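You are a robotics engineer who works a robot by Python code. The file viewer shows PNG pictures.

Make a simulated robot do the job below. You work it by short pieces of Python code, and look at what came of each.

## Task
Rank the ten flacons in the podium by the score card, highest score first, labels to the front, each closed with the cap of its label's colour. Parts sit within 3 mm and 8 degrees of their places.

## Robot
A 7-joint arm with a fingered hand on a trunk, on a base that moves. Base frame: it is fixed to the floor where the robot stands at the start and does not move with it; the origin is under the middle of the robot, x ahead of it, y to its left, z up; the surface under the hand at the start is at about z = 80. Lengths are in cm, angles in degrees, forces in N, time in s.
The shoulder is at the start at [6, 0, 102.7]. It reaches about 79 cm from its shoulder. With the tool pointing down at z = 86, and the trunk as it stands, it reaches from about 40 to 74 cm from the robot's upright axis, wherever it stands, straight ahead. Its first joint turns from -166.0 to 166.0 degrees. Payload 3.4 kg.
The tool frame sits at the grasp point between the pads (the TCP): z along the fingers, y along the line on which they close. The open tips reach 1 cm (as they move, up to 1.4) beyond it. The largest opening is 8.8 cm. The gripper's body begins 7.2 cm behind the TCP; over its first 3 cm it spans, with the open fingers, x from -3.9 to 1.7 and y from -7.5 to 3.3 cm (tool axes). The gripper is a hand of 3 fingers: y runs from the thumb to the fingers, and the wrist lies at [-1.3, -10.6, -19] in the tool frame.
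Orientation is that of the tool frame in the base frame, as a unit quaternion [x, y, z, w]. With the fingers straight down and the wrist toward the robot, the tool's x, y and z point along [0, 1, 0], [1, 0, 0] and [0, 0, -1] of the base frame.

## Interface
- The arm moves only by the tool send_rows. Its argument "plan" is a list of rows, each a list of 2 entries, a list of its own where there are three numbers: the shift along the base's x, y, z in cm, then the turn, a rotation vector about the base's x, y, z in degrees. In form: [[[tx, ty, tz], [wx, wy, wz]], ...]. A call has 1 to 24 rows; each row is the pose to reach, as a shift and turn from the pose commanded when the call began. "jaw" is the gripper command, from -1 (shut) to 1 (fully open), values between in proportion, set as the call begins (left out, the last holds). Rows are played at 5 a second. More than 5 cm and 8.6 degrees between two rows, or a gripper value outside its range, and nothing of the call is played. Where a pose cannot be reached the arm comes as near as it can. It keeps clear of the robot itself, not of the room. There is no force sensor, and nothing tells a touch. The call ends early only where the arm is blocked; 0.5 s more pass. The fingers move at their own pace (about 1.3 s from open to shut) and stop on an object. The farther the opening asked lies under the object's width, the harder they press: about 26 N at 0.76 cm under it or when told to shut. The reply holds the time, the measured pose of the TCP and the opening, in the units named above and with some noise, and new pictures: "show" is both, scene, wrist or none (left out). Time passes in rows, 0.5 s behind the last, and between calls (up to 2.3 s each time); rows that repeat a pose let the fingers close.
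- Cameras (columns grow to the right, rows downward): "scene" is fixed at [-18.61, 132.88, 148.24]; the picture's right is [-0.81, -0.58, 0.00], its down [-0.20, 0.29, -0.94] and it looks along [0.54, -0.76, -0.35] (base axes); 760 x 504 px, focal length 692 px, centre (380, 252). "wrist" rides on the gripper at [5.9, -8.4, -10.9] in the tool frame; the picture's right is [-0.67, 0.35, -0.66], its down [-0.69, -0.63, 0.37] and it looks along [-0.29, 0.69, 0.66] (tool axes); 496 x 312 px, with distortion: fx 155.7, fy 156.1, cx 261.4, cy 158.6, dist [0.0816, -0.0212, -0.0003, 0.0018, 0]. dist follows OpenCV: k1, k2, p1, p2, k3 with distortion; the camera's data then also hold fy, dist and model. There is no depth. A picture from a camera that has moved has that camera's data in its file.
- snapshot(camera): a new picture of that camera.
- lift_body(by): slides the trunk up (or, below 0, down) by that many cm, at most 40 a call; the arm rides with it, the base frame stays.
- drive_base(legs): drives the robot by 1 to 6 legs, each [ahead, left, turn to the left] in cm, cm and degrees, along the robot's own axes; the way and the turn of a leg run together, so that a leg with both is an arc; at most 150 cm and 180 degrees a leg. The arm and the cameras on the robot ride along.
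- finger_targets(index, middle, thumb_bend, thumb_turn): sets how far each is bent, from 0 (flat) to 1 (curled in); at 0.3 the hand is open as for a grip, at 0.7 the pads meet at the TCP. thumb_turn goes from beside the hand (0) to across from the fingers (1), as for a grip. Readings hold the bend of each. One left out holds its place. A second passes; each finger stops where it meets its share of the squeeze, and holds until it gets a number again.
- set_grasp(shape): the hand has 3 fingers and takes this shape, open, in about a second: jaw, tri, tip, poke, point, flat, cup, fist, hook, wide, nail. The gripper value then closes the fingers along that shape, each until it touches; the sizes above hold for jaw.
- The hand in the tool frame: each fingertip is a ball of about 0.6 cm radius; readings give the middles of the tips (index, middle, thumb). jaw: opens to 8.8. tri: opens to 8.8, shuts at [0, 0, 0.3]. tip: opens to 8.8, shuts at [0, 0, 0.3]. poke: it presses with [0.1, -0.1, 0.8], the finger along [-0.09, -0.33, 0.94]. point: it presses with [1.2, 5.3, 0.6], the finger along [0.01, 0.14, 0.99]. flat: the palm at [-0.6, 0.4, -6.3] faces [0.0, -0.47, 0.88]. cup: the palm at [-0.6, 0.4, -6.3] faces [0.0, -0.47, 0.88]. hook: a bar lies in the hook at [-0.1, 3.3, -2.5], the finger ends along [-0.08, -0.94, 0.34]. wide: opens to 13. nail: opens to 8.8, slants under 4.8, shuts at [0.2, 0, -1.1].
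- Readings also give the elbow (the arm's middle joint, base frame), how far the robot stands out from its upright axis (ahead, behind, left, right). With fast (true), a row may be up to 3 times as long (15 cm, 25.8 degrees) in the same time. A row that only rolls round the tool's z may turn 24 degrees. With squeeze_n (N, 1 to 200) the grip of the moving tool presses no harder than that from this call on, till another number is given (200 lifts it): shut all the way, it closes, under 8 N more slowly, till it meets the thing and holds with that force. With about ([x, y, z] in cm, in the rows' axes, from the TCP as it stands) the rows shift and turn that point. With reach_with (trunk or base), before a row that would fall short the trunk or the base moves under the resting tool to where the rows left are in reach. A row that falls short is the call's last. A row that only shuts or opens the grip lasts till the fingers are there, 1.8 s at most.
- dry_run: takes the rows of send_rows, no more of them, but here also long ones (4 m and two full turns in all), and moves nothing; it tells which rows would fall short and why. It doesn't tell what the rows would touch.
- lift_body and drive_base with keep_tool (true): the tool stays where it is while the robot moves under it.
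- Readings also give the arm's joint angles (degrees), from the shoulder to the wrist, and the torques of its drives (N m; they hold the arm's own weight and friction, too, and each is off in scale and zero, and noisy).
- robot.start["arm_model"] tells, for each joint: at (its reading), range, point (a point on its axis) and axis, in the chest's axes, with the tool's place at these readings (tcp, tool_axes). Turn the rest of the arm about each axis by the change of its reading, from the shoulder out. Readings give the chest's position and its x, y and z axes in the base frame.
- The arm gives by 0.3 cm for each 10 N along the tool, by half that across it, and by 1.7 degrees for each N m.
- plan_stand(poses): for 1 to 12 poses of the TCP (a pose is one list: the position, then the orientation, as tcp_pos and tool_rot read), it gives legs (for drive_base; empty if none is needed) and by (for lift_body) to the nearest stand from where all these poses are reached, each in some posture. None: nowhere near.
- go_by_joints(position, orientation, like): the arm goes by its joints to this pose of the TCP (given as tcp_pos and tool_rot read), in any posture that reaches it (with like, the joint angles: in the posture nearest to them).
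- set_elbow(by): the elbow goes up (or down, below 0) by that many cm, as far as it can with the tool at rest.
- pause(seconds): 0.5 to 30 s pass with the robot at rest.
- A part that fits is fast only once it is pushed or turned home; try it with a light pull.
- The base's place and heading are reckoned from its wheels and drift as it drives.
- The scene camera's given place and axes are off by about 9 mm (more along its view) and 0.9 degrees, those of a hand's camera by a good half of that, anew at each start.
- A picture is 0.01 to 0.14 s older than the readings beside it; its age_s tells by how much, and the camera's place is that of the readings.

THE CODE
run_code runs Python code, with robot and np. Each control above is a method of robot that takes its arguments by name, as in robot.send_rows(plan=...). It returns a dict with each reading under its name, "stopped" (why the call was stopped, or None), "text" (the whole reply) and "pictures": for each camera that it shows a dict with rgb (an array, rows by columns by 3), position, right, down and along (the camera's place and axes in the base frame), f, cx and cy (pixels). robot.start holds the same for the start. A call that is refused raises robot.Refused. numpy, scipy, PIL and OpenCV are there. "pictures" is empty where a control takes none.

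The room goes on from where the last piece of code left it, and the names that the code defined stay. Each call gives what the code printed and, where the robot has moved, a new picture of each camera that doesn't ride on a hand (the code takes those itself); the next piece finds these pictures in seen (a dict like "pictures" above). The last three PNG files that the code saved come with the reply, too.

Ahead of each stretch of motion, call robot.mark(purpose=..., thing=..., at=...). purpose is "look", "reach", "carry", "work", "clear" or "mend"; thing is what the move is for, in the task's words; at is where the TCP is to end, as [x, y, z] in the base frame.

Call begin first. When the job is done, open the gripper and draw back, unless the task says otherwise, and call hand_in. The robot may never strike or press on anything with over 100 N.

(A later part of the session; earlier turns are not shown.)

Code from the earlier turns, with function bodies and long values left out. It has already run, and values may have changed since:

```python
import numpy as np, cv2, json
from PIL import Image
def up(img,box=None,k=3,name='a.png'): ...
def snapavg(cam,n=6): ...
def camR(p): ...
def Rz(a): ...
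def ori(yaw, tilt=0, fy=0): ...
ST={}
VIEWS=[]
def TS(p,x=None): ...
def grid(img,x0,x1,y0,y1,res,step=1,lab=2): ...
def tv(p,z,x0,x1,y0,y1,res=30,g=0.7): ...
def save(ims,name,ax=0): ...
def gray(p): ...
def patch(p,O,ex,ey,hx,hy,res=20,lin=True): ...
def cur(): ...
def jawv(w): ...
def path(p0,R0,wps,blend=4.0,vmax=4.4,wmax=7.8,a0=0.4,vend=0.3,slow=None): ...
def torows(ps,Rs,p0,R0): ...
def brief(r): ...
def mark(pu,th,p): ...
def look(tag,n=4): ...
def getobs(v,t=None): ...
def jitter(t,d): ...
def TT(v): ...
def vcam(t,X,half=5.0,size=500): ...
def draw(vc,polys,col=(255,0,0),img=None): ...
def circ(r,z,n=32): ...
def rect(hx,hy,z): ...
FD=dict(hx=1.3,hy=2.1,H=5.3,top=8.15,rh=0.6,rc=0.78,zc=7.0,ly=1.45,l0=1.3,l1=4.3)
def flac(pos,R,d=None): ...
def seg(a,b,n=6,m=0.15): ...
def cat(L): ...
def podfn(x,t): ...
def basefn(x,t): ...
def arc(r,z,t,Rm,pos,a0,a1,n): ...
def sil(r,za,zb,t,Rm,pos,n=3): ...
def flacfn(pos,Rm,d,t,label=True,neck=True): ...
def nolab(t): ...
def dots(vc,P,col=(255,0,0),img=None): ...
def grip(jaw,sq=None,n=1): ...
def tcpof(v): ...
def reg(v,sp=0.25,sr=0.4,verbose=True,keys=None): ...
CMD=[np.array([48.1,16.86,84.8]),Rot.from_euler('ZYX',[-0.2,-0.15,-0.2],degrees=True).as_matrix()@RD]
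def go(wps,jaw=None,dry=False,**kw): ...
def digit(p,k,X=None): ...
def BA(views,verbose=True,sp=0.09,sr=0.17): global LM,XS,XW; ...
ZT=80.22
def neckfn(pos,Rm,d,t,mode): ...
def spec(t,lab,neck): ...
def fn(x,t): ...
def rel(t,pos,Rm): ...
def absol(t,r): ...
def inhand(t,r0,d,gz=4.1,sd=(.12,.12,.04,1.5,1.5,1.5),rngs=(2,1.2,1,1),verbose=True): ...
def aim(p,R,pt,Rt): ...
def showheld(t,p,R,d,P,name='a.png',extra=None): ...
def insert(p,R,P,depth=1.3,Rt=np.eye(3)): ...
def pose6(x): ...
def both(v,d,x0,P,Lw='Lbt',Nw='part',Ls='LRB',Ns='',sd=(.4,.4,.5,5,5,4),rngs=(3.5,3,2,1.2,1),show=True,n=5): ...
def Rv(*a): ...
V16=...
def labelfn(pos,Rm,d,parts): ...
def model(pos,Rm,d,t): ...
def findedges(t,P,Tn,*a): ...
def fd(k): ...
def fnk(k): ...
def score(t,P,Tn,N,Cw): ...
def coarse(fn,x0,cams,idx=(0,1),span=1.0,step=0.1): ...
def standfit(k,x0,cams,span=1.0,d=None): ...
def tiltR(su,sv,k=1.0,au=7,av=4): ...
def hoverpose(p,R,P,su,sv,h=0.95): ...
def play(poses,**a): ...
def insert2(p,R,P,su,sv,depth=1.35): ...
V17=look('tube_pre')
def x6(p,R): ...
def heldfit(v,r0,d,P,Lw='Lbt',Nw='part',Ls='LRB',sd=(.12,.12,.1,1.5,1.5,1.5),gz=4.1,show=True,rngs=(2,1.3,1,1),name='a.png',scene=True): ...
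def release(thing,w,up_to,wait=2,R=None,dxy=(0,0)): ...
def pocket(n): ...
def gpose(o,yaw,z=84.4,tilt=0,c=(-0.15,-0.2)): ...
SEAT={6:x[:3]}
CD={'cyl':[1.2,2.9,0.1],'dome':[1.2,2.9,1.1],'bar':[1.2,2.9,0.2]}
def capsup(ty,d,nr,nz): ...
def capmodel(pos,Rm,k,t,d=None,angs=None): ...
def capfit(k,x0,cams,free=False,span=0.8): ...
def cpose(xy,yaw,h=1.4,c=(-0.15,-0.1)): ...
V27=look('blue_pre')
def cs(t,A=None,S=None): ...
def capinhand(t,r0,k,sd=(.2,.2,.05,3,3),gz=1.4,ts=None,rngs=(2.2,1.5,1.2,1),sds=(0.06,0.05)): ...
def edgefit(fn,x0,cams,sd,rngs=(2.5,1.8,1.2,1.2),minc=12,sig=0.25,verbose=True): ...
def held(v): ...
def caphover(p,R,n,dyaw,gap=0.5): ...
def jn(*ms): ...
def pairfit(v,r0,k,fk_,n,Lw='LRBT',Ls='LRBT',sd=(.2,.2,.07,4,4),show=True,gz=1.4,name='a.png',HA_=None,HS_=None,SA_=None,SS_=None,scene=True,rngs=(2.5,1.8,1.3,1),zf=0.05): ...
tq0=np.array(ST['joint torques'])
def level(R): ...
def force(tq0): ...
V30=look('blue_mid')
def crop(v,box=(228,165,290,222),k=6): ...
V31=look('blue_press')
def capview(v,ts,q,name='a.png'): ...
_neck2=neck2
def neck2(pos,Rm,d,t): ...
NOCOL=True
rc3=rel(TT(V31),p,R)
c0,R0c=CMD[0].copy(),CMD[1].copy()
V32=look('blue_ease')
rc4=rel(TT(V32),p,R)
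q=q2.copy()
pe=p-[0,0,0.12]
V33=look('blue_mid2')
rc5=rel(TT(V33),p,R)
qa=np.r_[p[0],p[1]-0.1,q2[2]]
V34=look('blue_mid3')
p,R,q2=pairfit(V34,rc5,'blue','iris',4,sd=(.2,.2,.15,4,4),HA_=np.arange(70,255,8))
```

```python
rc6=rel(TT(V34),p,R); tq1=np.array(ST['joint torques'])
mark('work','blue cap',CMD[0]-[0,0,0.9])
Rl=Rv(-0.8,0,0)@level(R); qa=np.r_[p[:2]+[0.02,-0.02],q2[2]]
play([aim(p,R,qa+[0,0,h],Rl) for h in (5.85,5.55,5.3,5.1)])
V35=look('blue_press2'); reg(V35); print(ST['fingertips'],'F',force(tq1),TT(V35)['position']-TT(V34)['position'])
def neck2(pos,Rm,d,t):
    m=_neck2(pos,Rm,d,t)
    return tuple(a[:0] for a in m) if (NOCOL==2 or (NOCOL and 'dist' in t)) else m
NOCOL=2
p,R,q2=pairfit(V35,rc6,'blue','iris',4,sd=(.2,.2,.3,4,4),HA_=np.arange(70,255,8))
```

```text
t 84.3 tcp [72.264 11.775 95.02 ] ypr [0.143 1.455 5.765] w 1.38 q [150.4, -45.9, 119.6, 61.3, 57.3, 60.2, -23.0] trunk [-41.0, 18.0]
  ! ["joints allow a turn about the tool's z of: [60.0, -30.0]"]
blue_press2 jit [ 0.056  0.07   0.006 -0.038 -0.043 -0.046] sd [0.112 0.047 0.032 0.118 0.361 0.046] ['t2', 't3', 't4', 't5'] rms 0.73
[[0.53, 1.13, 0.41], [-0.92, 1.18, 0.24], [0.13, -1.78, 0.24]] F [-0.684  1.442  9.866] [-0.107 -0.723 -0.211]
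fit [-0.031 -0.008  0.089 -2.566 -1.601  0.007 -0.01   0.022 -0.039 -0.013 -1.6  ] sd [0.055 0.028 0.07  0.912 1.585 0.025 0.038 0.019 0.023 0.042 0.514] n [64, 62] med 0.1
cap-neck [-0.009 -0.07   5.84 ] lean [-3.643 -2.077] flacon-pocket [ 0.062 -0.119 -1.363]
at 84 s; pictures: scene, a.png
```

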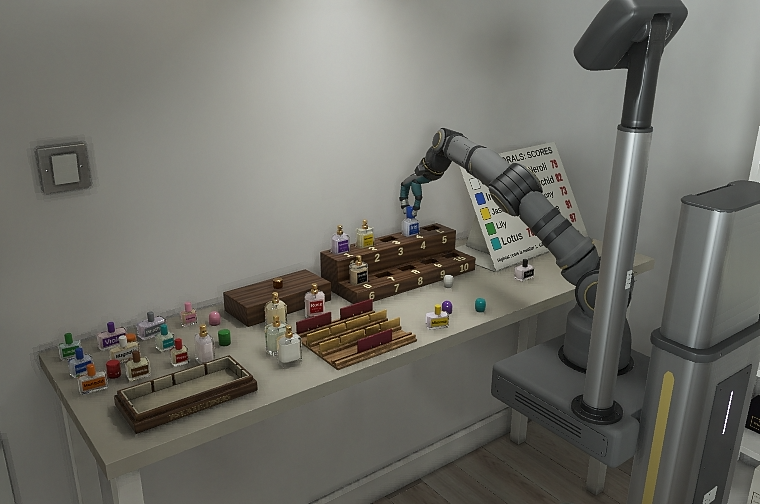

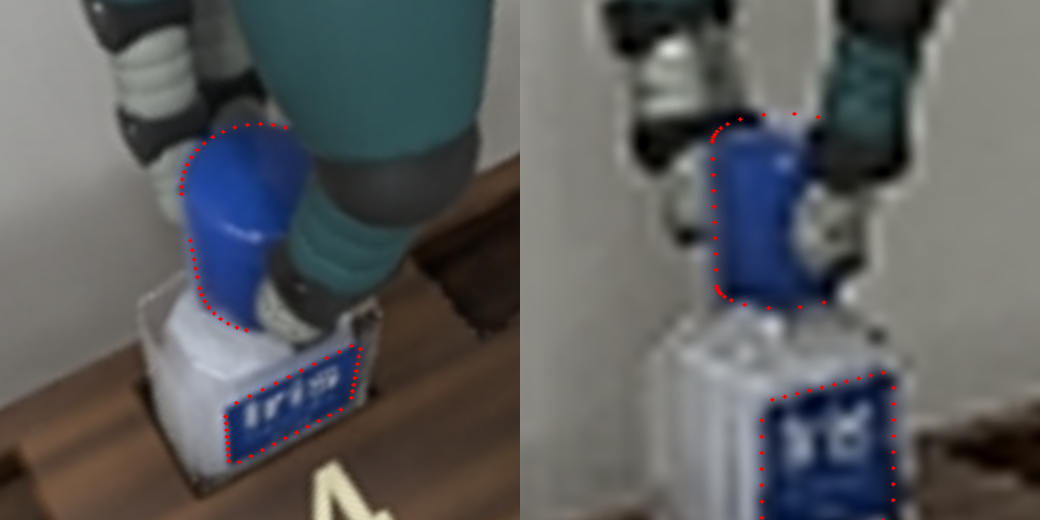

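```python
rc7=rel(TT(V35),p,R)
c0,R0c=CMD[0].copy(),CMD[1].copy()
play([(c0+[0,0,d],R0c) for d in (0.5,0.9,1.15)])
V36=look('blue_pull'); reg(V36); print(ST['fingertips'],'F',force(tq1),TT(V36)['position']-TT(V35)['position'])
p,R,q3=pairfit(V36,rc7,'blue','iris',4,sd=(.2,.2,.3,4,4),HA_=np.arange(70,255,8),zf=0.4,rngs=(3.5,2.5,1.5,1))
```

```text
t 85.3 tcp [72.35  11.802 95.68 ] ypr [0.071 1.873 5.786] w 1.31 q [150.8, -45.9, 119.3, 60.0, 56.9, 61.4, -22.2] trunk [-41.0, 18.0]
  ! ["joints allow a turn about the tool's z of: [50.0, -30.0]"]
blue_pull jit [-0.041  0.056 -0.042 -0.001  0.043  0.084] sd [0.115 0.047 0.031 0.118 0.358 0.044] ['t2', 't3', 't4', 't5'] rms 0.6
[[0.35, 1.21, 0.48], [-0.92, 1.18, 0.24], [0.13, -1.78, 0.24]] F [ 2.529  0.224 -3.338] [ 0.144 -0.011  0.562]
fit [-0.043  0.015 -0.06   0.717 -0.778 -0.025  0.05   0.042  0.008  0.391 -2.285] sd [0.065 0.033 0.086 0.928 1.526 0.023 0.058 0.031 0.028 0.073 0.515] n [64, 65] med 0.1
cap-neck [-0.003 -0.101  5.884] lean [-2.944 -2.447] flacon-pocket [ 0.082 -0.072 -0.959]
at 85 s; pictures: scene, a.png
```

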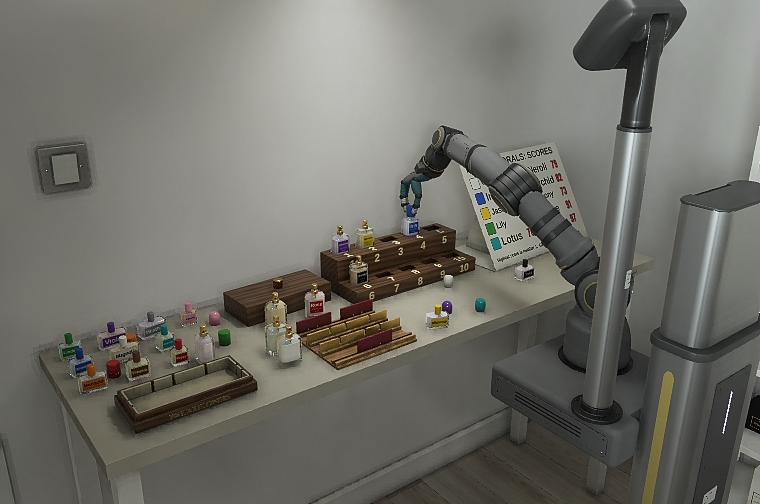

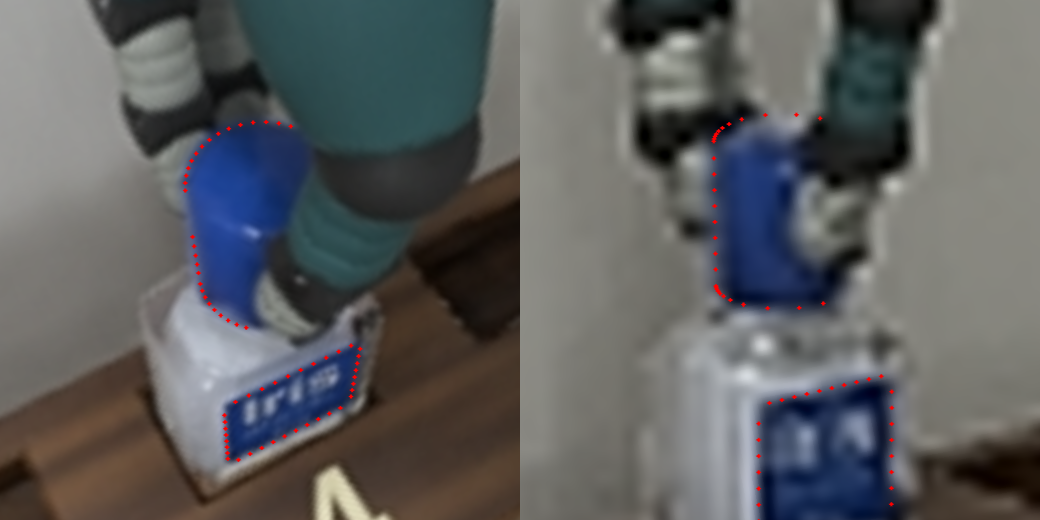

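```python
c0,R0c=CMD[0].copy(),CMD[1].copy()
play([(c0+[0,0,-d],R0c) for d in (0.3,0.6)])
release('blue cap',4.8,98.6,R=ori(0))
V37=look('blue_done'); reg(V37); print(ST['elbow'])
def donefit(v,k,fk_,n,name='a.png',Lw='LRBT',Ls='LRBT',HA_=np.arange(0,360,10)):
    global NOCOL; NOCOL=2
    return pairfit(v,rel(TT(v),SEAT[n]+[0,0,5.8],np.eye(3)),k,fk_,n,Lw=Lw,Ls=Ls,sd=(.2,.2,.2,4,4),HA_=HA_,HS_=((1,(.4,.8,1.2)),(-1,(.4,.8,1.2))),SA_=np.arange(0,360,15),SS_=((1,(.4,.8,1.2,1.5,2,2.3)),(-1,(.4,.8,1.2,1.5,2,2.3))),name=name,zf=0.15)
donefit(V37,'blue','iris',4)
G=cpose([39.75,-26.55],-10)
wps=[((52,4,98),None),(G[0]+[1,3,9],G[1]),(G[0]+[0,0,3.5],None),G]
go(wps,dry=True)
```

```text
t 86.3 tcp [72.334 11.986 95.11 ] ypr [0.162 1.799 5.876] w 1.28 q [150.4, -45.9, 119.4, 61.0, 57.1, 60.6, -22.7] trunk [-41.0, 18.0]
  ! ["joints allow a turn about the tool's z of: [50.0, -30.0]"]
t 89.0 tcp [72.241 11.915 98.73 ] ypr [ 0.094 -0.136  0.185] w 4.89 q [148.1, -45.5, 115.1, 56.8, 52.9, 62.4, -20.0] trunk [-41.0, 18.0]
  ! ["joints allow a turn about the tool's z of: [50.0, -30.0]"]
blue_done jit [ 0.011  0.03  -0.035  0.001  0.07   0.054] sd [0.038 0.06  0.018 0.138 0.092 0.046] ['t2', 't3', 't8', 't4', 't5'] rms 0.6
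[35.4, 7.36, 111.09]
fit [ 0.149 -0.084 -0.202 -0.768 -0.455  0.001  0.042  0.032 -0.025  0.021 -2.83 ] sd [0.049 0.036 0.081 0.887 1.148 0.022 0.057 0.028 0.032 0.073 0.589] n [78, 72] med 0.13
cap-neck [ 0.128 -0.078  5.576] lean [-0.768 -0.455] flacon-pocket [ 0.072 -0.105 -1.329]
16 rows; every row is in reach
at 89 s; pictures: scene, a.png
```

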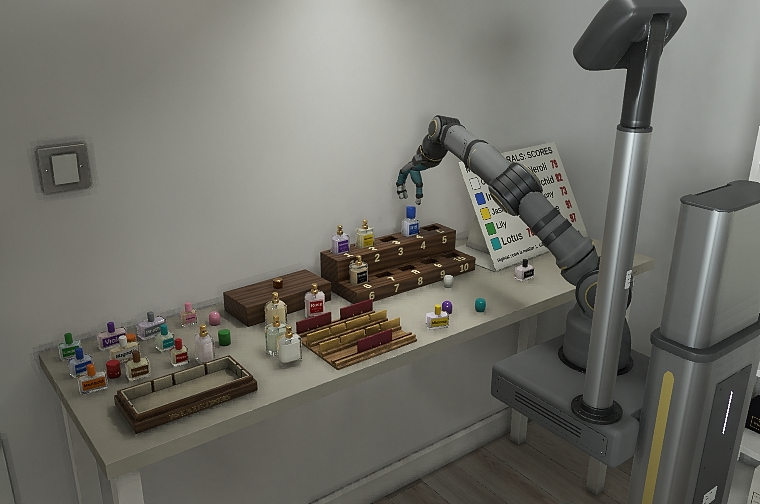

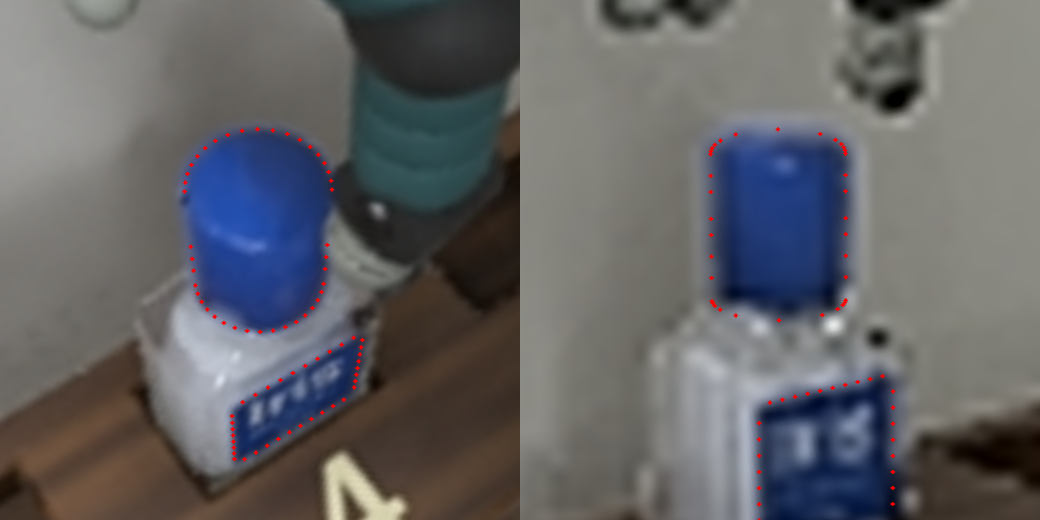

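```python
def capapproach(k,xy,yaw,via,h=1.4,w=4.8,blend=5,dry=True):
    G=cpose(xy,yaw,h); wps=via+[(G[0]+[0,0,3.8],G[1]),G]
    if dry: go(wps,dry=True)
    mark('reach',k+' cap',G[0]); go(wps,jaw=None if abs(ST['width']-w)<0.35 else jawv(w),blend=blend,vend=0.2); print(ST['elbow'])
    v=look(k+'_pre'); x=capfit(k,xy,[TT(v)],span=0.6); x=capfit(k,x,[held(v)],span=0); pc=np.r_[x,ZT]
    rt_=tcpof(v)[1].T@(pc-tcpof(v)[0]); print('rel tool',rt_)
    vc=vcam(TT(v),pc+[0,0,1.4],3.2,400); Image.fromarray(dots(vc,capmodel(pc,np.eye(3),k,held(v))[0])).save('a.png')
    return v,pc,rt_
V38,pc,rt_=capapproach('yellow',[39.75,-26.55],-10,[((52,4,98),None),(G[0]+[1,3,9],G[1])],dry=False)
up(V38['rgb'],None,2,'b.png')
```

```text
t 93.6 tcp [ 39.909 -26.411  81.77 ] ypr [-9.826  0.157 -0.038] w 4.91 q [96.0, 23.9, 34.2, 107.1, 30.4, 35.2, -79.2] trunk [-41.0, 18.0]
  ! ["joints allow a turn about the tool's z of: [30.0, -120.0]"]
[12.53, -7.49, 116.4]
coarse [ 39.75 -26.65] 30.8
fit [ 39.824 -26.59 ] sd [0.014 0.014] n [39] med 0.24
coarse [ 39.824 -26.59 ] 32.6
fit [ 39.815 -26.602] sd [0.014 0.012] n [32] med 0.14
rel tool [-0.162 -0.106  1.592]
at 94 s; pictures: scene, a.png, b.png
```

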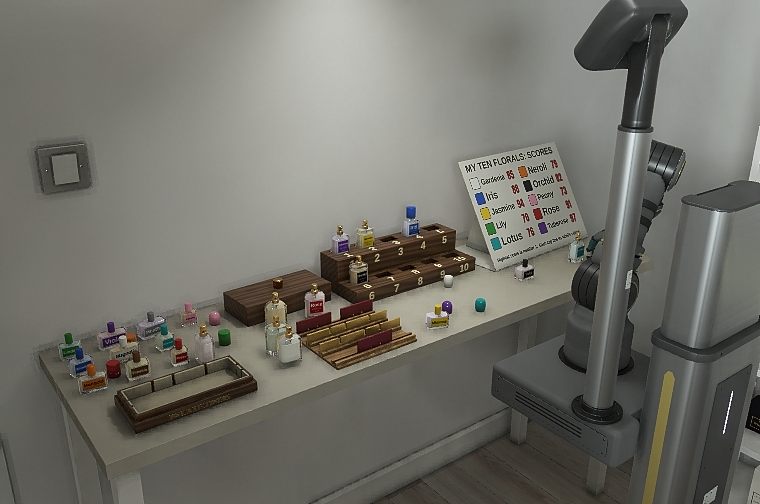

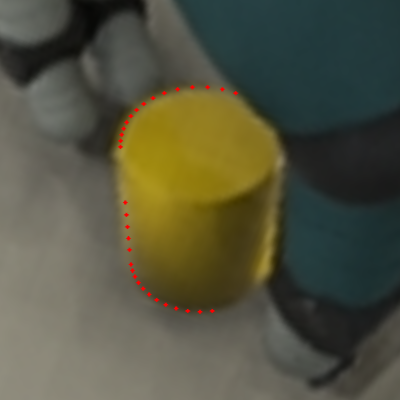

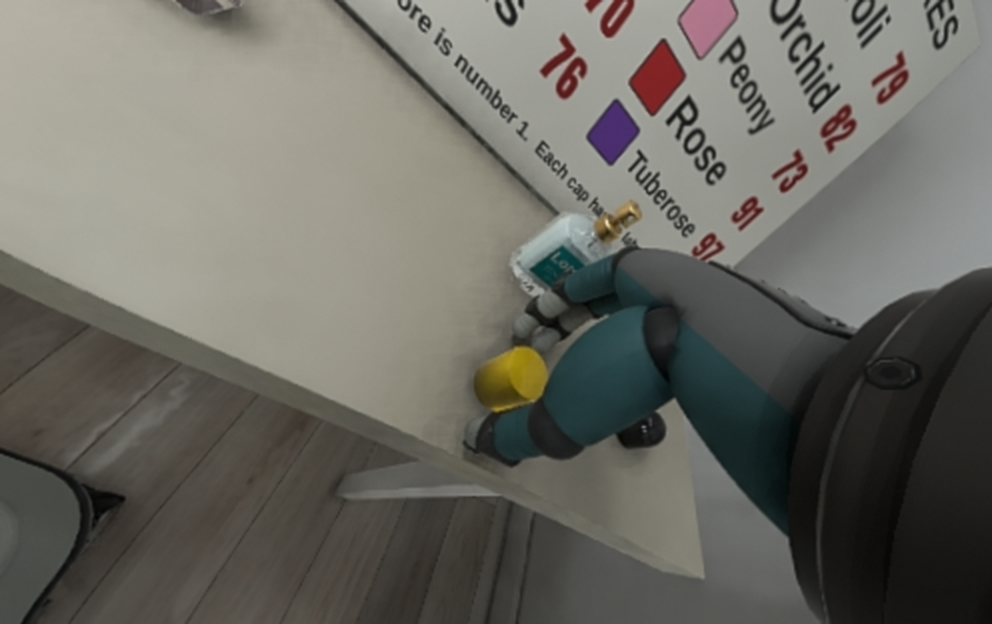

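```python
def capcarry(k,fk_,n,v,pc,dyaw,via,sq=15,lean=(-3,0),Lw='LRBT',Ls='LRBT',lift=9,back=(-5,-0.5),gz=1.4,blend=5):
    global NOCOL,rcap,tq0
    r0=rel(TT(v),pc,np.eye(3)); pcmd=pc+CMD[0]-tcpof(v)[0]
    grip(-1,sq)
    h=aim(pcmd,np.eye(3),SEAT[n]+[0,0,FD['top']+0.55],Rv(lean[0],lean[1],0)@Rz(dyaw))
    wps=[(CMD[0]+[0,0,lift],None)]+via+[(h[0]+[back[0],back[1],1.3],h[1]),(h[0]+[0,0,1.1],None),h]
    go(wps,dry=True); mark('carry',k+' cap',h[0]-[0,0,2.6]); go(wps,blend=blend); print(ST['elbow'],ST['fingertips'])
    v2=look(k+'_over'); reg(v2); NOCOL=0
    p,R,q=pairfit(v2,r0,k,fk_,n,Lw=Lw,Ls=Ls,sd=(.2,.2,.08,4,4),gz=gz)
    rcap=rel(TT(v2),p,R); tq0=np.array(ST['joint torques'])
    return p,R,q
p,R,q=capcarry('yellow','jas',2,V38,pc,15,[((50,4,96),None)],back=(-6,-1))
```

```text
t 95.4 tcp [ 39.906 -26.402  81.77 ] ypr [-9.826  0.157 -0.038] w 1.61 q [96.0, 23.9, 34.2, 107.1, 30.4, 35.2, -79.2] trunk [-41.0, 18.0]
  ! ["joints allow a turn about the tool's z of: [30.0, -120.0]"]
  tips [[0.5, 1.22, 0.4], [-0.92, 1.28, 0.28], [0.02, -1.72, 0.25]] bend [0.64, 0.64, 0.61, 1.0]
19 rows; every row is in reach
t 100.6 tcp [71.944 26.689 97.75 ] ypr [ 4.998  0.005 -2.934] w 1.52 q [135.3, -55.4, 105.6, 46.1, 55.9, 66.5, -6.9] trunk [-41.0, 18.0]
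  ! ["joints allow a turn about the tool's z of: [30.0, -40.0]"]
[36.89, 12.58, 107.27] [[0.6, 1.16, 0.32], [-0.86, 1.3, 0.29], [0.17, -1.73, 0.25]]
yellow_over jit [ 0.011 -0.027 -0.009  0.12  -0.005 -0.036] sd [0.12  0.105 0.067 0.275 0.348 0.096] ['t1', 't2', 't3'] rms 0.54
fit [ 0.017 -0.059 -0.026 -4.079 -0.004  0.028 -0.045  0.048  0.01  -0.004  0.854] sd [0.051 0.03  0.053 0.963 1.857 0.021 0.032 0.021 0.021 0.039 0.499] n [78, 75] med 0.15
cap-neck [-0.123 -0.248  8.475] lean [-6.89  0.41] flacon-pocket [-0.012 -0.04  -1.354]
at 101 s; pictures: scene, a.png
```

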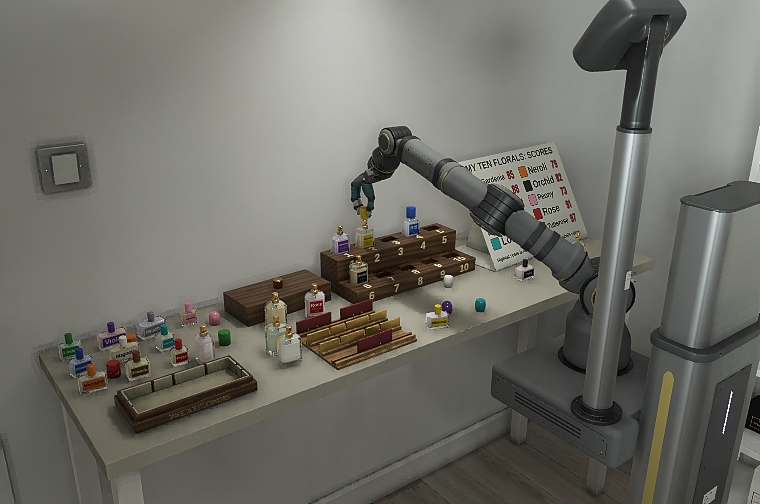

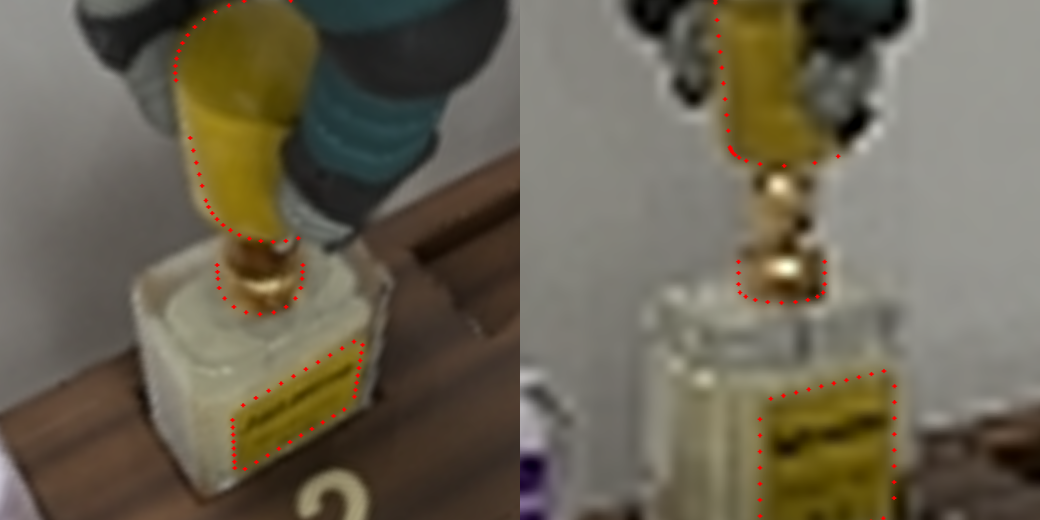

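```python
def capon(k,fk_,n,p,R,q,d=(0,1),lean=5.5,bias=(0,-0.01),Lw='LRBT',Ls='LRBT',gz=1.4,dz=0.0):
    global NOCOL,rcap,tq1
    d=np.array(d,float); d/=np.linalg.norm(d); Rt=Rv(-d[1]*lean,d[0]*lean,0)@level(R); qa=q+[bias[0],bias[1],dz]
    z0=p[2]-q[2]
    play([aim(p,R,qa+np.r_[d*o,h],Rt) for o,h in ((0.05,z0-0.2),(0.06,7.7),(0.08,7.1),(0.09,6.8),(0.06,6.64),(-0.02,6.55),(-0.08,6.46),(-0.06,6.3),(-0.04,6.08))])
    v=look(k+'_on'); reg(v,verbose=False); print(ST['fingertips'],'F',force(tq0)); NOCOL=2
    p,R,q2=pairfit(v,rcap,k,fk_,n,Lw=Lw,Ls=Ls,sd=(.2,.2,.15,4,4),HA_=np.arange(70,255,8),gz=gz)
    rcap=rel(TT(v),p,R); tq1=np.array(ST['joint torques'])
    return p,R,q2
def cappress(k,fk_,n,p,R,q,over=0.7,Lw='LRBT',Ls='LRBT',gz=1.4,keepl=0.35):
    global NOCOL
    l=x6(p,R)[3:5]; Rl=Rv(l[0]*keepl,l[1]*keepl,0)@level(R); qa=np.r_[p[:2],q[2]]
    hs=(5.85,5.5,5.25,5.8-over); W=[aim(p,R,qa+[0,0,h],Rl) for h in hs]
    mark('work',k+' cap',W[-1][0]); play(W)
    v=look(k+'_press'); reg(v,verbose=False); F=force(tq1); print(ST['fingertips'],'F',F); NOCOL=2
    p,R,q2=pairfit(v,rcap,k,fk_,n,Lw=Lw,Ls=Ls,sd=(.2,.2,.3,4,4),HA_=np.arange(70,255,8),name='b.png',gz=gz)
    return p,R,q2,F
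p,R,q2=capon('yellow','jas',2,p,R,q)
if p[2]-q2[2]<6.3: p,R,q2,F=cappress('yellow','jas',2,p,R,q2)
```

```text
t 102.8 tcp [72.08  26.858 95.67 ] ypr [ 4.989  0.736 -1.466] w 1.37 q [134.6, -56.4, 106.8, 49.1, 57.2, 64.2, -7.9] trunk [-41.0, 18.0]
  ! ["joints allow a turn about the tool's z of: [30.0, -40.0]"]
[[0.54, 1.19, 0.39], [-0.99, 1.29, 0.4], [-0.12, -1.71, 0.34]] F [-1.31  -0.702  6.258]
fit [ 0.063 -0.07   0.041 -2.3    0.894  0.078 -0.019  0.025 -0.119  0.03  -0.869] sd [0.063 0.033 0.067 0.902 2.088 0.025 0.036 0.023 0.032 0.042 0.679] n [65, 63] med 0.15
cap-neck [0.099 0.011 6.353] lean [-7.691  2.329] flacon-pocket [-0.035 -0.169 -1.32 ]
at 103 s; pictures: scene, a.png
```

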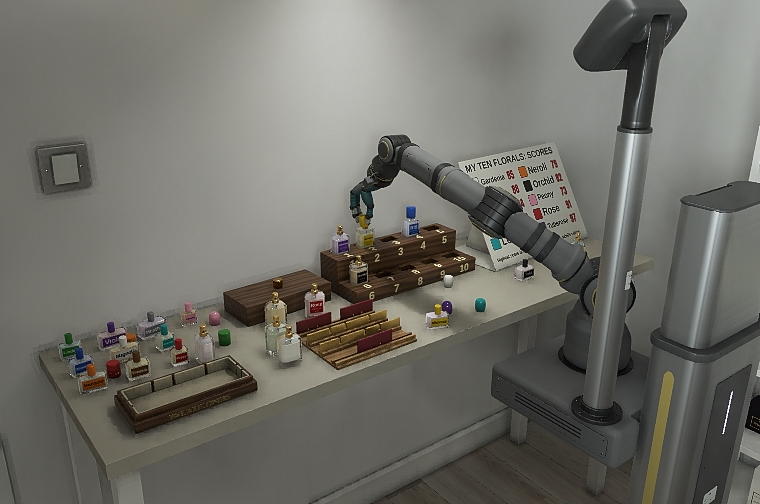

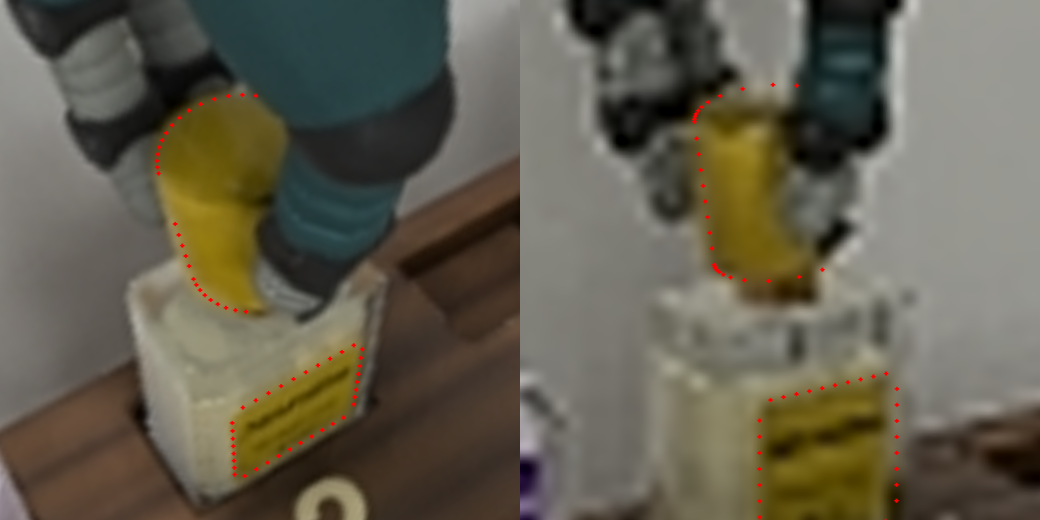

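```python
def capfix(k,fk_,n,d,upz=0.42,Lw='LRBT',Ls='LRBT',gz=1.4,rot=(0,0)):
    global NOCOL,rcap,tq1
    c0,R0c=CMD[0].copy(),CMD[1].copy(); d=np.r_[d,0]; mark('mend',k+' cap',c0+0.7*d)
    R1=Rv(rot[0],rot[1],0)@R0c; e=(np.eye(3)-Rv(rot[0],rot[1],0))@[0,0,-1.6]
    play([(c0+[0,0,upz*0.9],R0c),(c0+[0,0,upz]+0.3*d,R0c),(c0+[0,0,upz]+d,R0c),(c0+[0,0,upz*0.6]+d,R0c),(c0+[0,0,upz*0.25]+0.8*d+e/2,Rv(rot[0]/2,rot[1]/2,0)@R0c),(c0+[0,0,-0.05]+0.7*d+e,R1)])
    v=look(k+'_fix'); reg(v,verbose=False); print(ST['fingertips'],'F',force(tq0)); NOCOL=2
    p,R,q2=pairfit(v,rcap,k,fk_,n,Lw=Lw,Ls=Ls,sd=(.2,.2,.15,4,4),HA_=np.arange(70,255,8),gz=gz)
    rcap=rel(TT(v),p,R); tq1=np.array(ST['joint torques'])
    return p,R,q2
p,R,q2=capfix('yellow','jas',2,[-0.12,-0.09])
```

```text
t 104.4 tcp [72.047 26.795 95.33 ] ypr [ 5.151  0.649 -1.537] w 1.41 q [134.0, -56.2, 106.8, 50.7, 57.3, 63.5, -8.6] trunk [-41.0, 18.0]
  ! ["joints allow a turn about the tool's z of: [30.0, -40.0]"]
[[0.54, 1.19, 0.39], [-1.05, 1.28, 0.33], [-0.12, -1.71, 0.34]] F [-0.716 -0.059  0.426]
fit [ 0.028  0.008 -0.038  0.755  0.101  0.07  -0.042  0.027 -0.113  0.018 -0.713] sd [0.065 0.035 0.07  0.917 2.128 0.026 0.036 0.024 0.033 0.042 0.717] n [64, 64] med 0.17
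cap-neck [ 0.078 -0.099  5.922] lean [-6.855  2.512] flacon-pocket [-0.033 -0.163 -1.332]
at 104 s; pictures: scene, a.png
```

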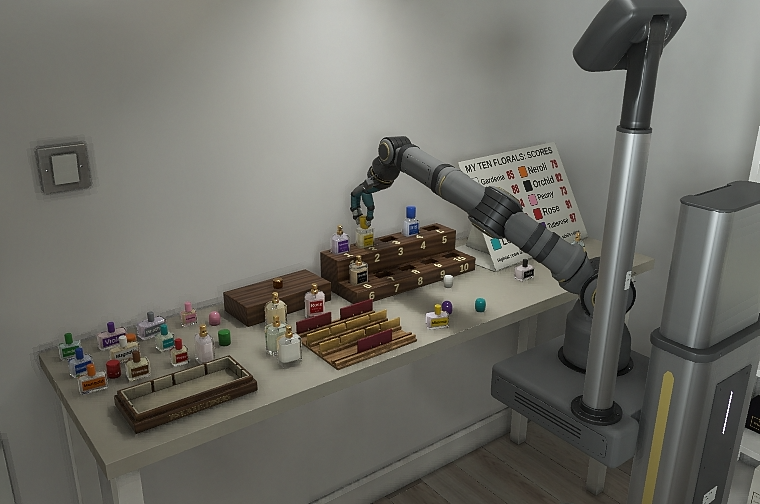

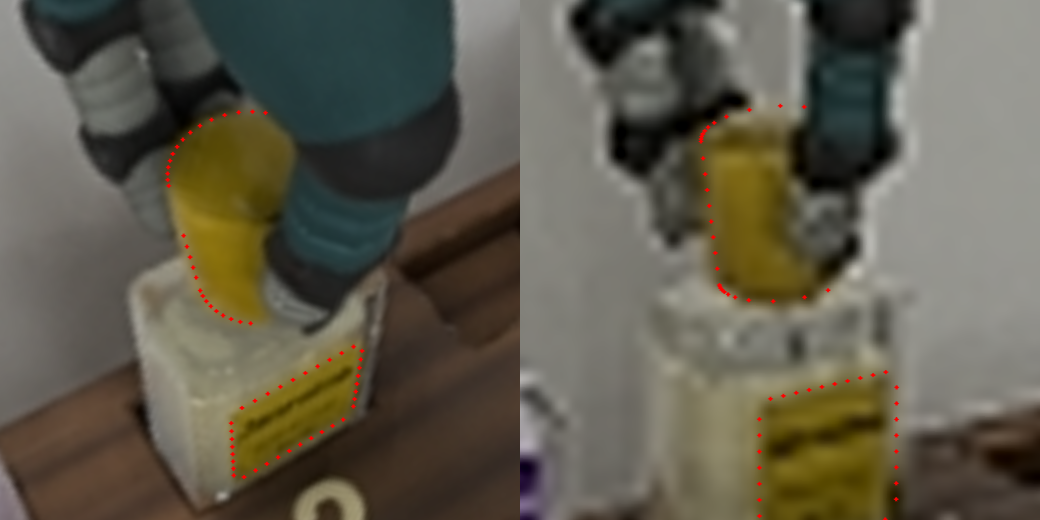

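```python
p[2]+=0.1
p,R,q2,F=cappress('yellow','jas',2,p,R,q2,over=0.8,keepl=0.25)
```

```text
t 105.5 tcp [72.04  26.552 94.94 ] ypr [ 5.033 -1.135  3.793] w 1.44 q [132.2, -53.2, 108.9, 58.0, 61.0, 59.0, -12.3] trunk [-41.0, 18.0]
  ! ["joints allow a turn about the tool's z of: [40.0, -50.0]"]
[[0.54, 1.19, 0.39], [-1.05, 1.28, 0.33], [-0.12, -1.71, 0.34]] F [-1.756 -1.041 10.118]
fit [-0.06   0.01   0.152 -2.387 -1.968  0.029 -0.075 -0.001 -0.1   -0.007  0.2  ] sd [0.063 0.028 0.066 0.932 1.811 0.023 0.035 0.025 0.025 0.041 0.611] n [59, 64] med 0.1
cap-neck [ 0.038 -0.129  5.714] lean [-4.121 -1.501] flacon-pocket [-0.061 -0.15  -1.357]
at 105 s; pictures: scene, b.png
```

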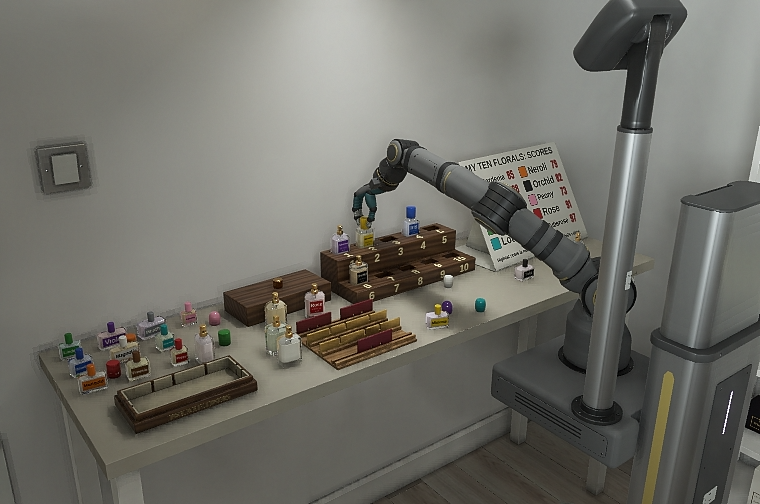

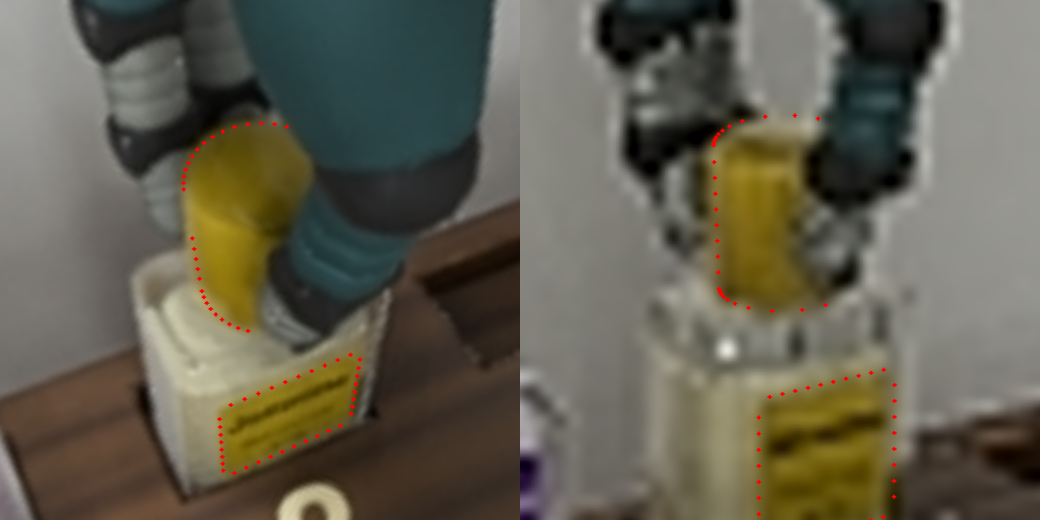

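```python
def pulltest(k,fk_,n,upz,Lw='LRBT',Ls='LRBT',gz=1.4):
    global NOCOL
    c0,R0c=CMD[0].copy(),CMD[1].copy()
    play([(c0+[0,0,d*upz],R0c) for d in (0.5,0.85,1)])
    v=look(k+'_pull'); reg(v,verbose=False); NOCOL=2
    return pairfit(v,rcap,k,fk_,n,Lw=Lw,Ls=Ls,sd=(.2,.2,.3,4,4),HA_=np.arange(70,255,8),zf=0.4,rngs=(3.5,2.5,1.5,1),gz=gz)
def setback(thing,w,up_to,down,R=None):
    p0,R0_=CMD[0].copy(),CMD[1].copy(); play([(p0-[0,0,down*0.6],R0_),(p0-[0,0,down],R0_)]); release(thing,w,up_to,R=R)
p,R,q3=pulltest('yellow','jas',2,1.0)
if q3[2]-SEAT[2][2]>0.18:
    setback('yellow cap',4.8,98.5,q3[2]-SEAT[2][2]+0.15,R=ori(3))
    V39=look('yellow_done'); reg(V39); donefit(V39,'yellow','jas',2,name='b.png')
```

```text
t 106.4 tcp [72.097 26.769 95.38 ] ypr [ 5.044 -0.813  3.758] w 1.43 q [133.2, -53.4, 108.7, 56.1, 60.8, 60.3, -11.4] trunk [-41.0, 18.0]
  ! ["joints allow a turn about the tool's z of: [40.0, -50.0]"]
fit [-0.119  0.035  0.121 -2.216 -2.855 -0.041 -0.008  0.002 -0.079  0.39  -1.973] sd [0.078 0.033 0.087 0.982 1.877 0.027 0.058 0.037 0.032 0.077 0.731] n [64, 62] med 0.16
cap-neck [ 0.122 -0.075  5.682] lean [-4.077 -2.078] flacon-pocket [-0.058 -0.129 -0.96 ]
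t 107.3 tcp [72.154 26.755 95.   ] ypr [ 5.038 -0.974  3.775] w 1.43 q [132.4, -53.3, 108.8, 57.6, 61.0, 59.3, -12.0] trunk [-41.0, 18.0]
  ! ["joints allow a turn about the tool's z of: [40.0, -50.0]"]
t 110.2 tcp [72.026 26.663 98.58 ] ypr [ 2.958  0.14  -0.181] w 4.9 q [137.2, -55.3, 105.8, 43.7, 57.1, 68.0, -3.8] trunk [-41.0, 18.0]
  ! ["joints allow a turn about the tool's z of: [20.0, -40.0]"]
yellow_done jit [ 0.027 -0.122  0.023  0.122 -0.103  0.024] sd [0.093 0.106 0.04  0.244 0.218 0.097] ['t1', 't6', 't2', 't3'] rms 1.32
fit [ 0.075 -0.045  0.025 -2.443 -3.724 -0.007 -0.008  0.088 -0.04   0.057  0.117] sd [0.055 0.037 0.085 0.89  1.138 0.02  0.055 0.031 0.032 0.072 0.585] n [78, 69] med 0.13
cap-neck [ 0.078 -0.065  5.771] lean [-2.443 -3.724] flacon-pocket [ 0.028 -0.09  -1.293]
at 110 s; pictures: scene, a.png, b.png
```

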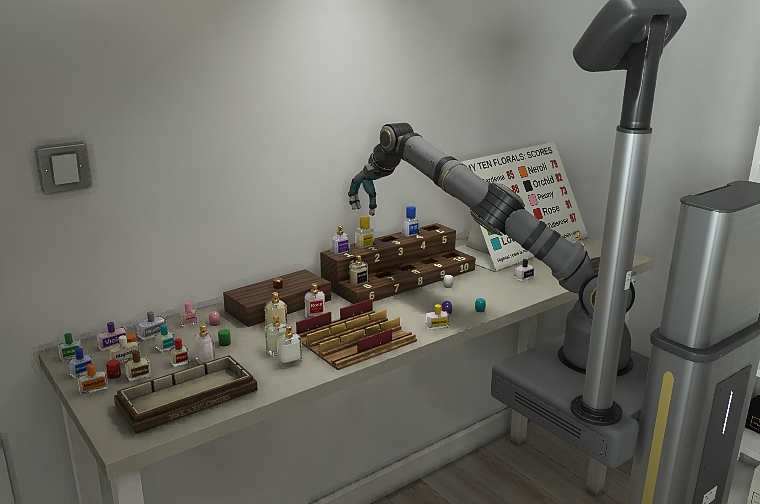

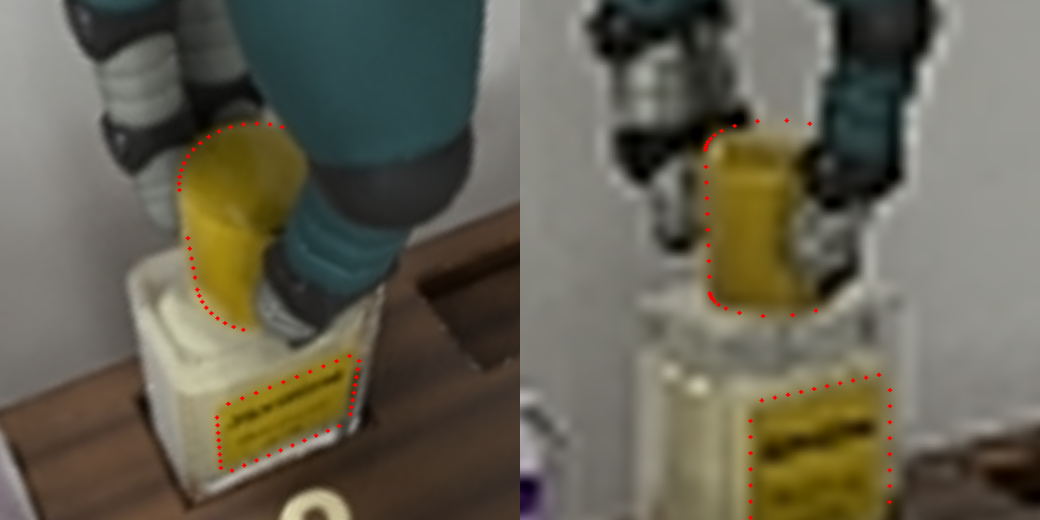

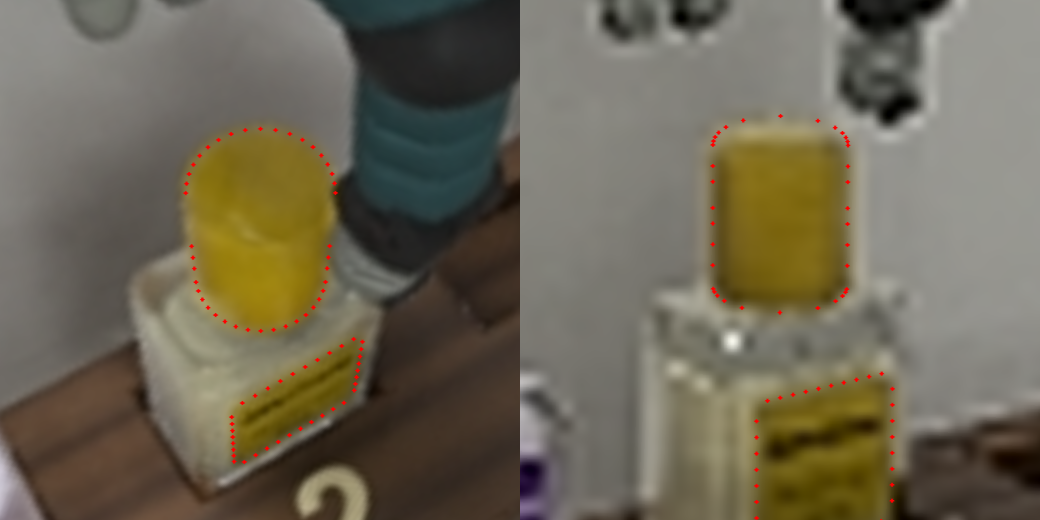

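```python
def capsup(ty,d,nr,nz):
    R,H,k=d[:3]; kb=d[3] if len(d)>3 else 0.0
    a=np.linspace(0,np.pi/2,46)
    if ty=='bar':
        z=np.linspace(0,H,121); r=R-k*((z-H/2)/(H/2))**2; r[0:1]-=kb*0.3; 
    else:
        kr=R if ty=='dome' else k
        r=np.r_[R-kb+kb*np.cos(a),R-kr+kr*np.cos(a)]; z=np.r_[kb-kb*np.sin(a),H-k+k*np.sin(a)]
    i=np.argmax(nr[:,None]*r+nz[:,None]*z,1); return r[i],z[i]
S=snapavg('scene',8); ts=cs(TS(S),np.arange(0,360,15),((1,(.4,.8,1.2,1.5,2,2.3)),(-1,(.4,.8,1.2,1.5,2,2.3))))
byt={v['tag']:v for v in VIEWS}
for k,fk_,n,v in (('blue','iris',4,V37),('yellow','jas',2,V39)):
    t=spec(TT(v),'LRBT',''); tsc=spec(ts,'LRBT','')
    def fn(x,c):
        o=x[5]*camR(tsc)[:,0]+x[6]*camR(tsc)[:,1] if c is tsc else 0
        q=SEAT[n]+np.r_[x[:2],0]+o
        return jn(capmodel(q+[0,0,5.7],np.eye(3),k,c,[x[2],x[3],0.1,x[4]]),model(q,Rz(x[7]),fd(fk_),c))
    print(k); edgefit(fn,[0,0,1.19,2.75,0.1,0,0,0],[t,tsc],[.1,.1,.05,.2,.2,.05,.05,2],minc=5,rngs=(2,1.5,1,1))
for k,v in (('blue',V27),('yellow',V38)):
    t=TT(v); x0=capfit(k,{'blue':[39.67,-12.92],'yellow':[39.82,-26.6]}[k],[t],span=0)
    edgefit(lambda x,t: capmodel(np.r_[x[:2],ZT],np.eye(3),k,t,[x[2],x[3],0.1,x[4]]),np.r_[x0,1.19,2.75,0.1],[cs(t,np.r_[np.arange(60,320,8)])],[.1,.1,.05,.2,.05],minc=5,rngs=(1.5,1,1))
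```

```text
blue
fit [ 0.045 -0.016  1.166  2.858  0.144 -0.001  0.025 -2.577] sd [0.01  0.013 0.012 0.033 0.059 0.019 0.021 0.426] n [80, 72] med 0.13
yellow
fit [ 0.115 -0.075  1.161  2.839  0.137 -0.011 -0.028 -0.152] sd [0.011 0.012 0.011 0.034 0.052 0.017 0.019 0.468] n [80, 72] med 0.12
coarse [ 39.67 -12.92] 30.1
fit [ 39.674 -12.918] sd [0.016 0.011] n [43] med 0.24
fit [ 39.638 -12.873   1.162   2.804   0.093] sd [0.032 0.018 0.017 0.048 0.048] n [40] med 0.13
coarse [ 39.82 -26.6 ] 30.8
fit [ 39.831 -26.587] sd [0.014 0.014] n [39] med 0.27
fit [ 39.791 -26.574   1.187   2.794   0.096] sd [0.024 0.035 0.025 0.057 0.048] n [37] med 0.18
at 110 s; pictures: none, as the robot has not moved
```

```python
CD.update(cyl=[1.167,2.82,0.1,0.12],dome=[1.17,2.77,1.2,0.12],bar=[1.17,2.72,0.17,0.12])
x=capfit('black',[42.2,-37.25],[TT(V16),TT(V17)],span=0.3)
G=cpose([42.15,-37.3],-10,1.25)
V40,pc,rt_=capapproach('black',[42.15,-37.3],-10,[((52,4,98),None),((42,-26,94),G[1]),(G[0]+[0,1,8],G[1])],h=1.25)
```

```text
coarse [ 42.2  -37.35] 80.0
fit [ 42.207 -37.148] sd [0.01  0.022] n [44, 44] med 0.16
21 rows; every row is in reach
t 115.5 tcp [ 42.389 -37.237  81.73 ] ypr [-10.14   0.     0.  ] w 4.9 q [89.6, 47.1, 33.7, 71.8, 9.8, 46.3, -64.9] trunk [-41.0, 18.0]
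  ! ["joints allow a turn about the tool's z of: [140.0, -30.0]"]
[11.69, -15.33, 109.28]
coarse [ 42.15 -37.4 ] 33.9
fit [ 42.136 -37.389] sd [0.011 0.01 ] n [43] med 0.1
coarse [ 42.136 -37.389] 39.0
fit [ 42.13  -37.396] sd [0.012 0.01 ] n [32] med 0.07
rel tool [-0.23  -0.182  1.584]
at 116 s; pictures: scene, a.png
```

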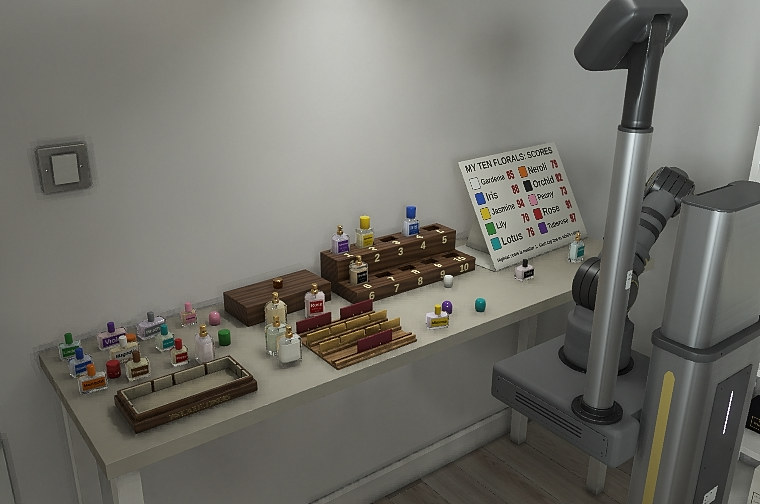

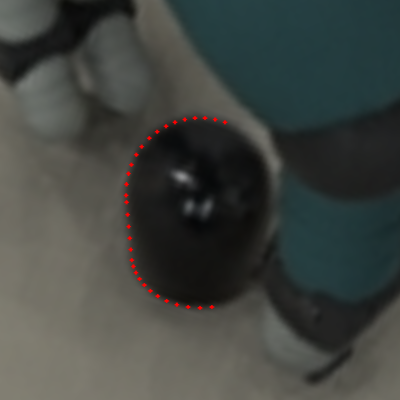

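```python
def capcarry(k,fk_,n,v,pc,dyaw,via,sq=15,lean=(-3,0),Lw='LRBT',Ls='LRBT',lift=9,back=(-5,-0.5),gz=1.4,blend=5,**kw):
    global NOCOL,rcap,tq0,vlast
    r0=rel(TT(v),pc,np.eye(3)); pcmd=pc+CMD[0]-tcpof(v)[0]
    grip(-1,sq)
    vg=look(k+'_grip'); pg,Rg=capinhand(held(vg),r0,k,sd=(.2,.2,.03,2,2),gz=gz); print('at grip',pg-pc,x6(pg,Rg)[3:5])
    r0=rel(TT(vg),pg,Rg); pcmd=pcmd+pg-pc
    h=aim(pcmd,Rg,SEAT[n]+[0,0,FD['top']+0.55],Rv(lean[0],lean[1],0)@Rz(dyaw))
    wps=[(CMD[0]+[0,0,lift],None)]+via+[(h[0]+[back[0],back[1],1.3],h[1]),(h[0]+[0,0,1.1],None),h]
    go(wps,dry=True); mark('carry',k+' cap',h[0]-[0,0,2.6]); go(wps,blend=blend); print(ST['elbow'],ST['fingertips'])
    v2=look(k+'_over'); reg(v2); NOCOL=0; vlast=(v2,r0)
    p,R,q=pairfit(v2,r0,k,fk_,n,Lw=Lw,Ls=Ls,sd=(.15,.15,.05,2,2),gz=gz,**kw)
    rcap=rel(TT(v2),p,R); tq0=np.array(ST['joint torques'])
    return p,R,q
def leanv(az,a): return (-np.sin(np.radians(az))*a,np.cos(np.radians(az))*a)
SAR=np.r_[np.arange(240,420,10)]; SSR=((1,(0.3,0.6,0.9,1.2,1.5,1.8,2.1,2.4)),)
p,R,q=capcarry('black','orchid',6,V40,pc,82,[((42,-22,92),ori(0)),((50,12,93),ori(48))],lean=leanv(205,5),lift=9.5,back=(-3,-3),gz=1.25,SA_=SAR,SS_=SSR)
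```

```text
t 117.5 tcp [ 42.393 -37.215  81.74 ] ypr [-10.14   0.     0.  ] w 1.25 q [89.7, 47.1, 33.7, 71.9, 9.8, 46.3, -64.9] trunk [-41.0, 18.0]
  ! ["joints allow a turn about the tool's z of: [140.0, -30.0]"]
  tips [[0.53, 1.13, 0.43], [-0.89, 1.32, 0.39], [0.04, -1.5, 0.37]] bend [0.65, 0.63, 0.63, 1.0]
fit [ 0.051 -0.096  0.001 -0.403  0.977  0.     0.   ] sd [0.024 0.021 0.029 1.177 1.434 0.06  0.05 ] n [32] med 0.12
at grip [ 0.028 -0.093  0.011] [-0.397  0.976]
22 rows; every row is in reach
t 123.1 tcp [63.773 34.147 92.33 ] ypr [71.943 -4.352 -3.06 ] w 1.36 q [132.6, -44.8, 123.4, 68.1, 77.1, 74.1, -84.5] trunk [-41.0, 18.0]
  ! ["joints allow a turn about the tool's z of: [140.0, -30.0]"]
[34.51, 12.66, 110.81] [[0.46, 0.77, 0.31], [-1.0, 1.29, 0.32], [0.03, -1.42, 0.18]]
black_over jit [ 0.056  0.024  0.025  0.027 -0.053 -0.01 ] sd [0.142 0.145 0.235 0.351 0.358 0.392] ['t6'] rms 0.01
fit [ 0.119  0.127 -0.007 -0.543  1.175 -0.055  0.035  0.009  0.005  0.     1.407] sd [0.031 0.028 0.032 1.63  1.599 0.03  0.033 0.02  0.021 0.037 0.475] n [64, 73] med 0.14
cap-neck [0.124 0.074 8.553] lean [-0.98  -3.999] flacon-pocket [-0.027  0.032 -1.339]
at 123 s; pictures: scene, a.png
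```

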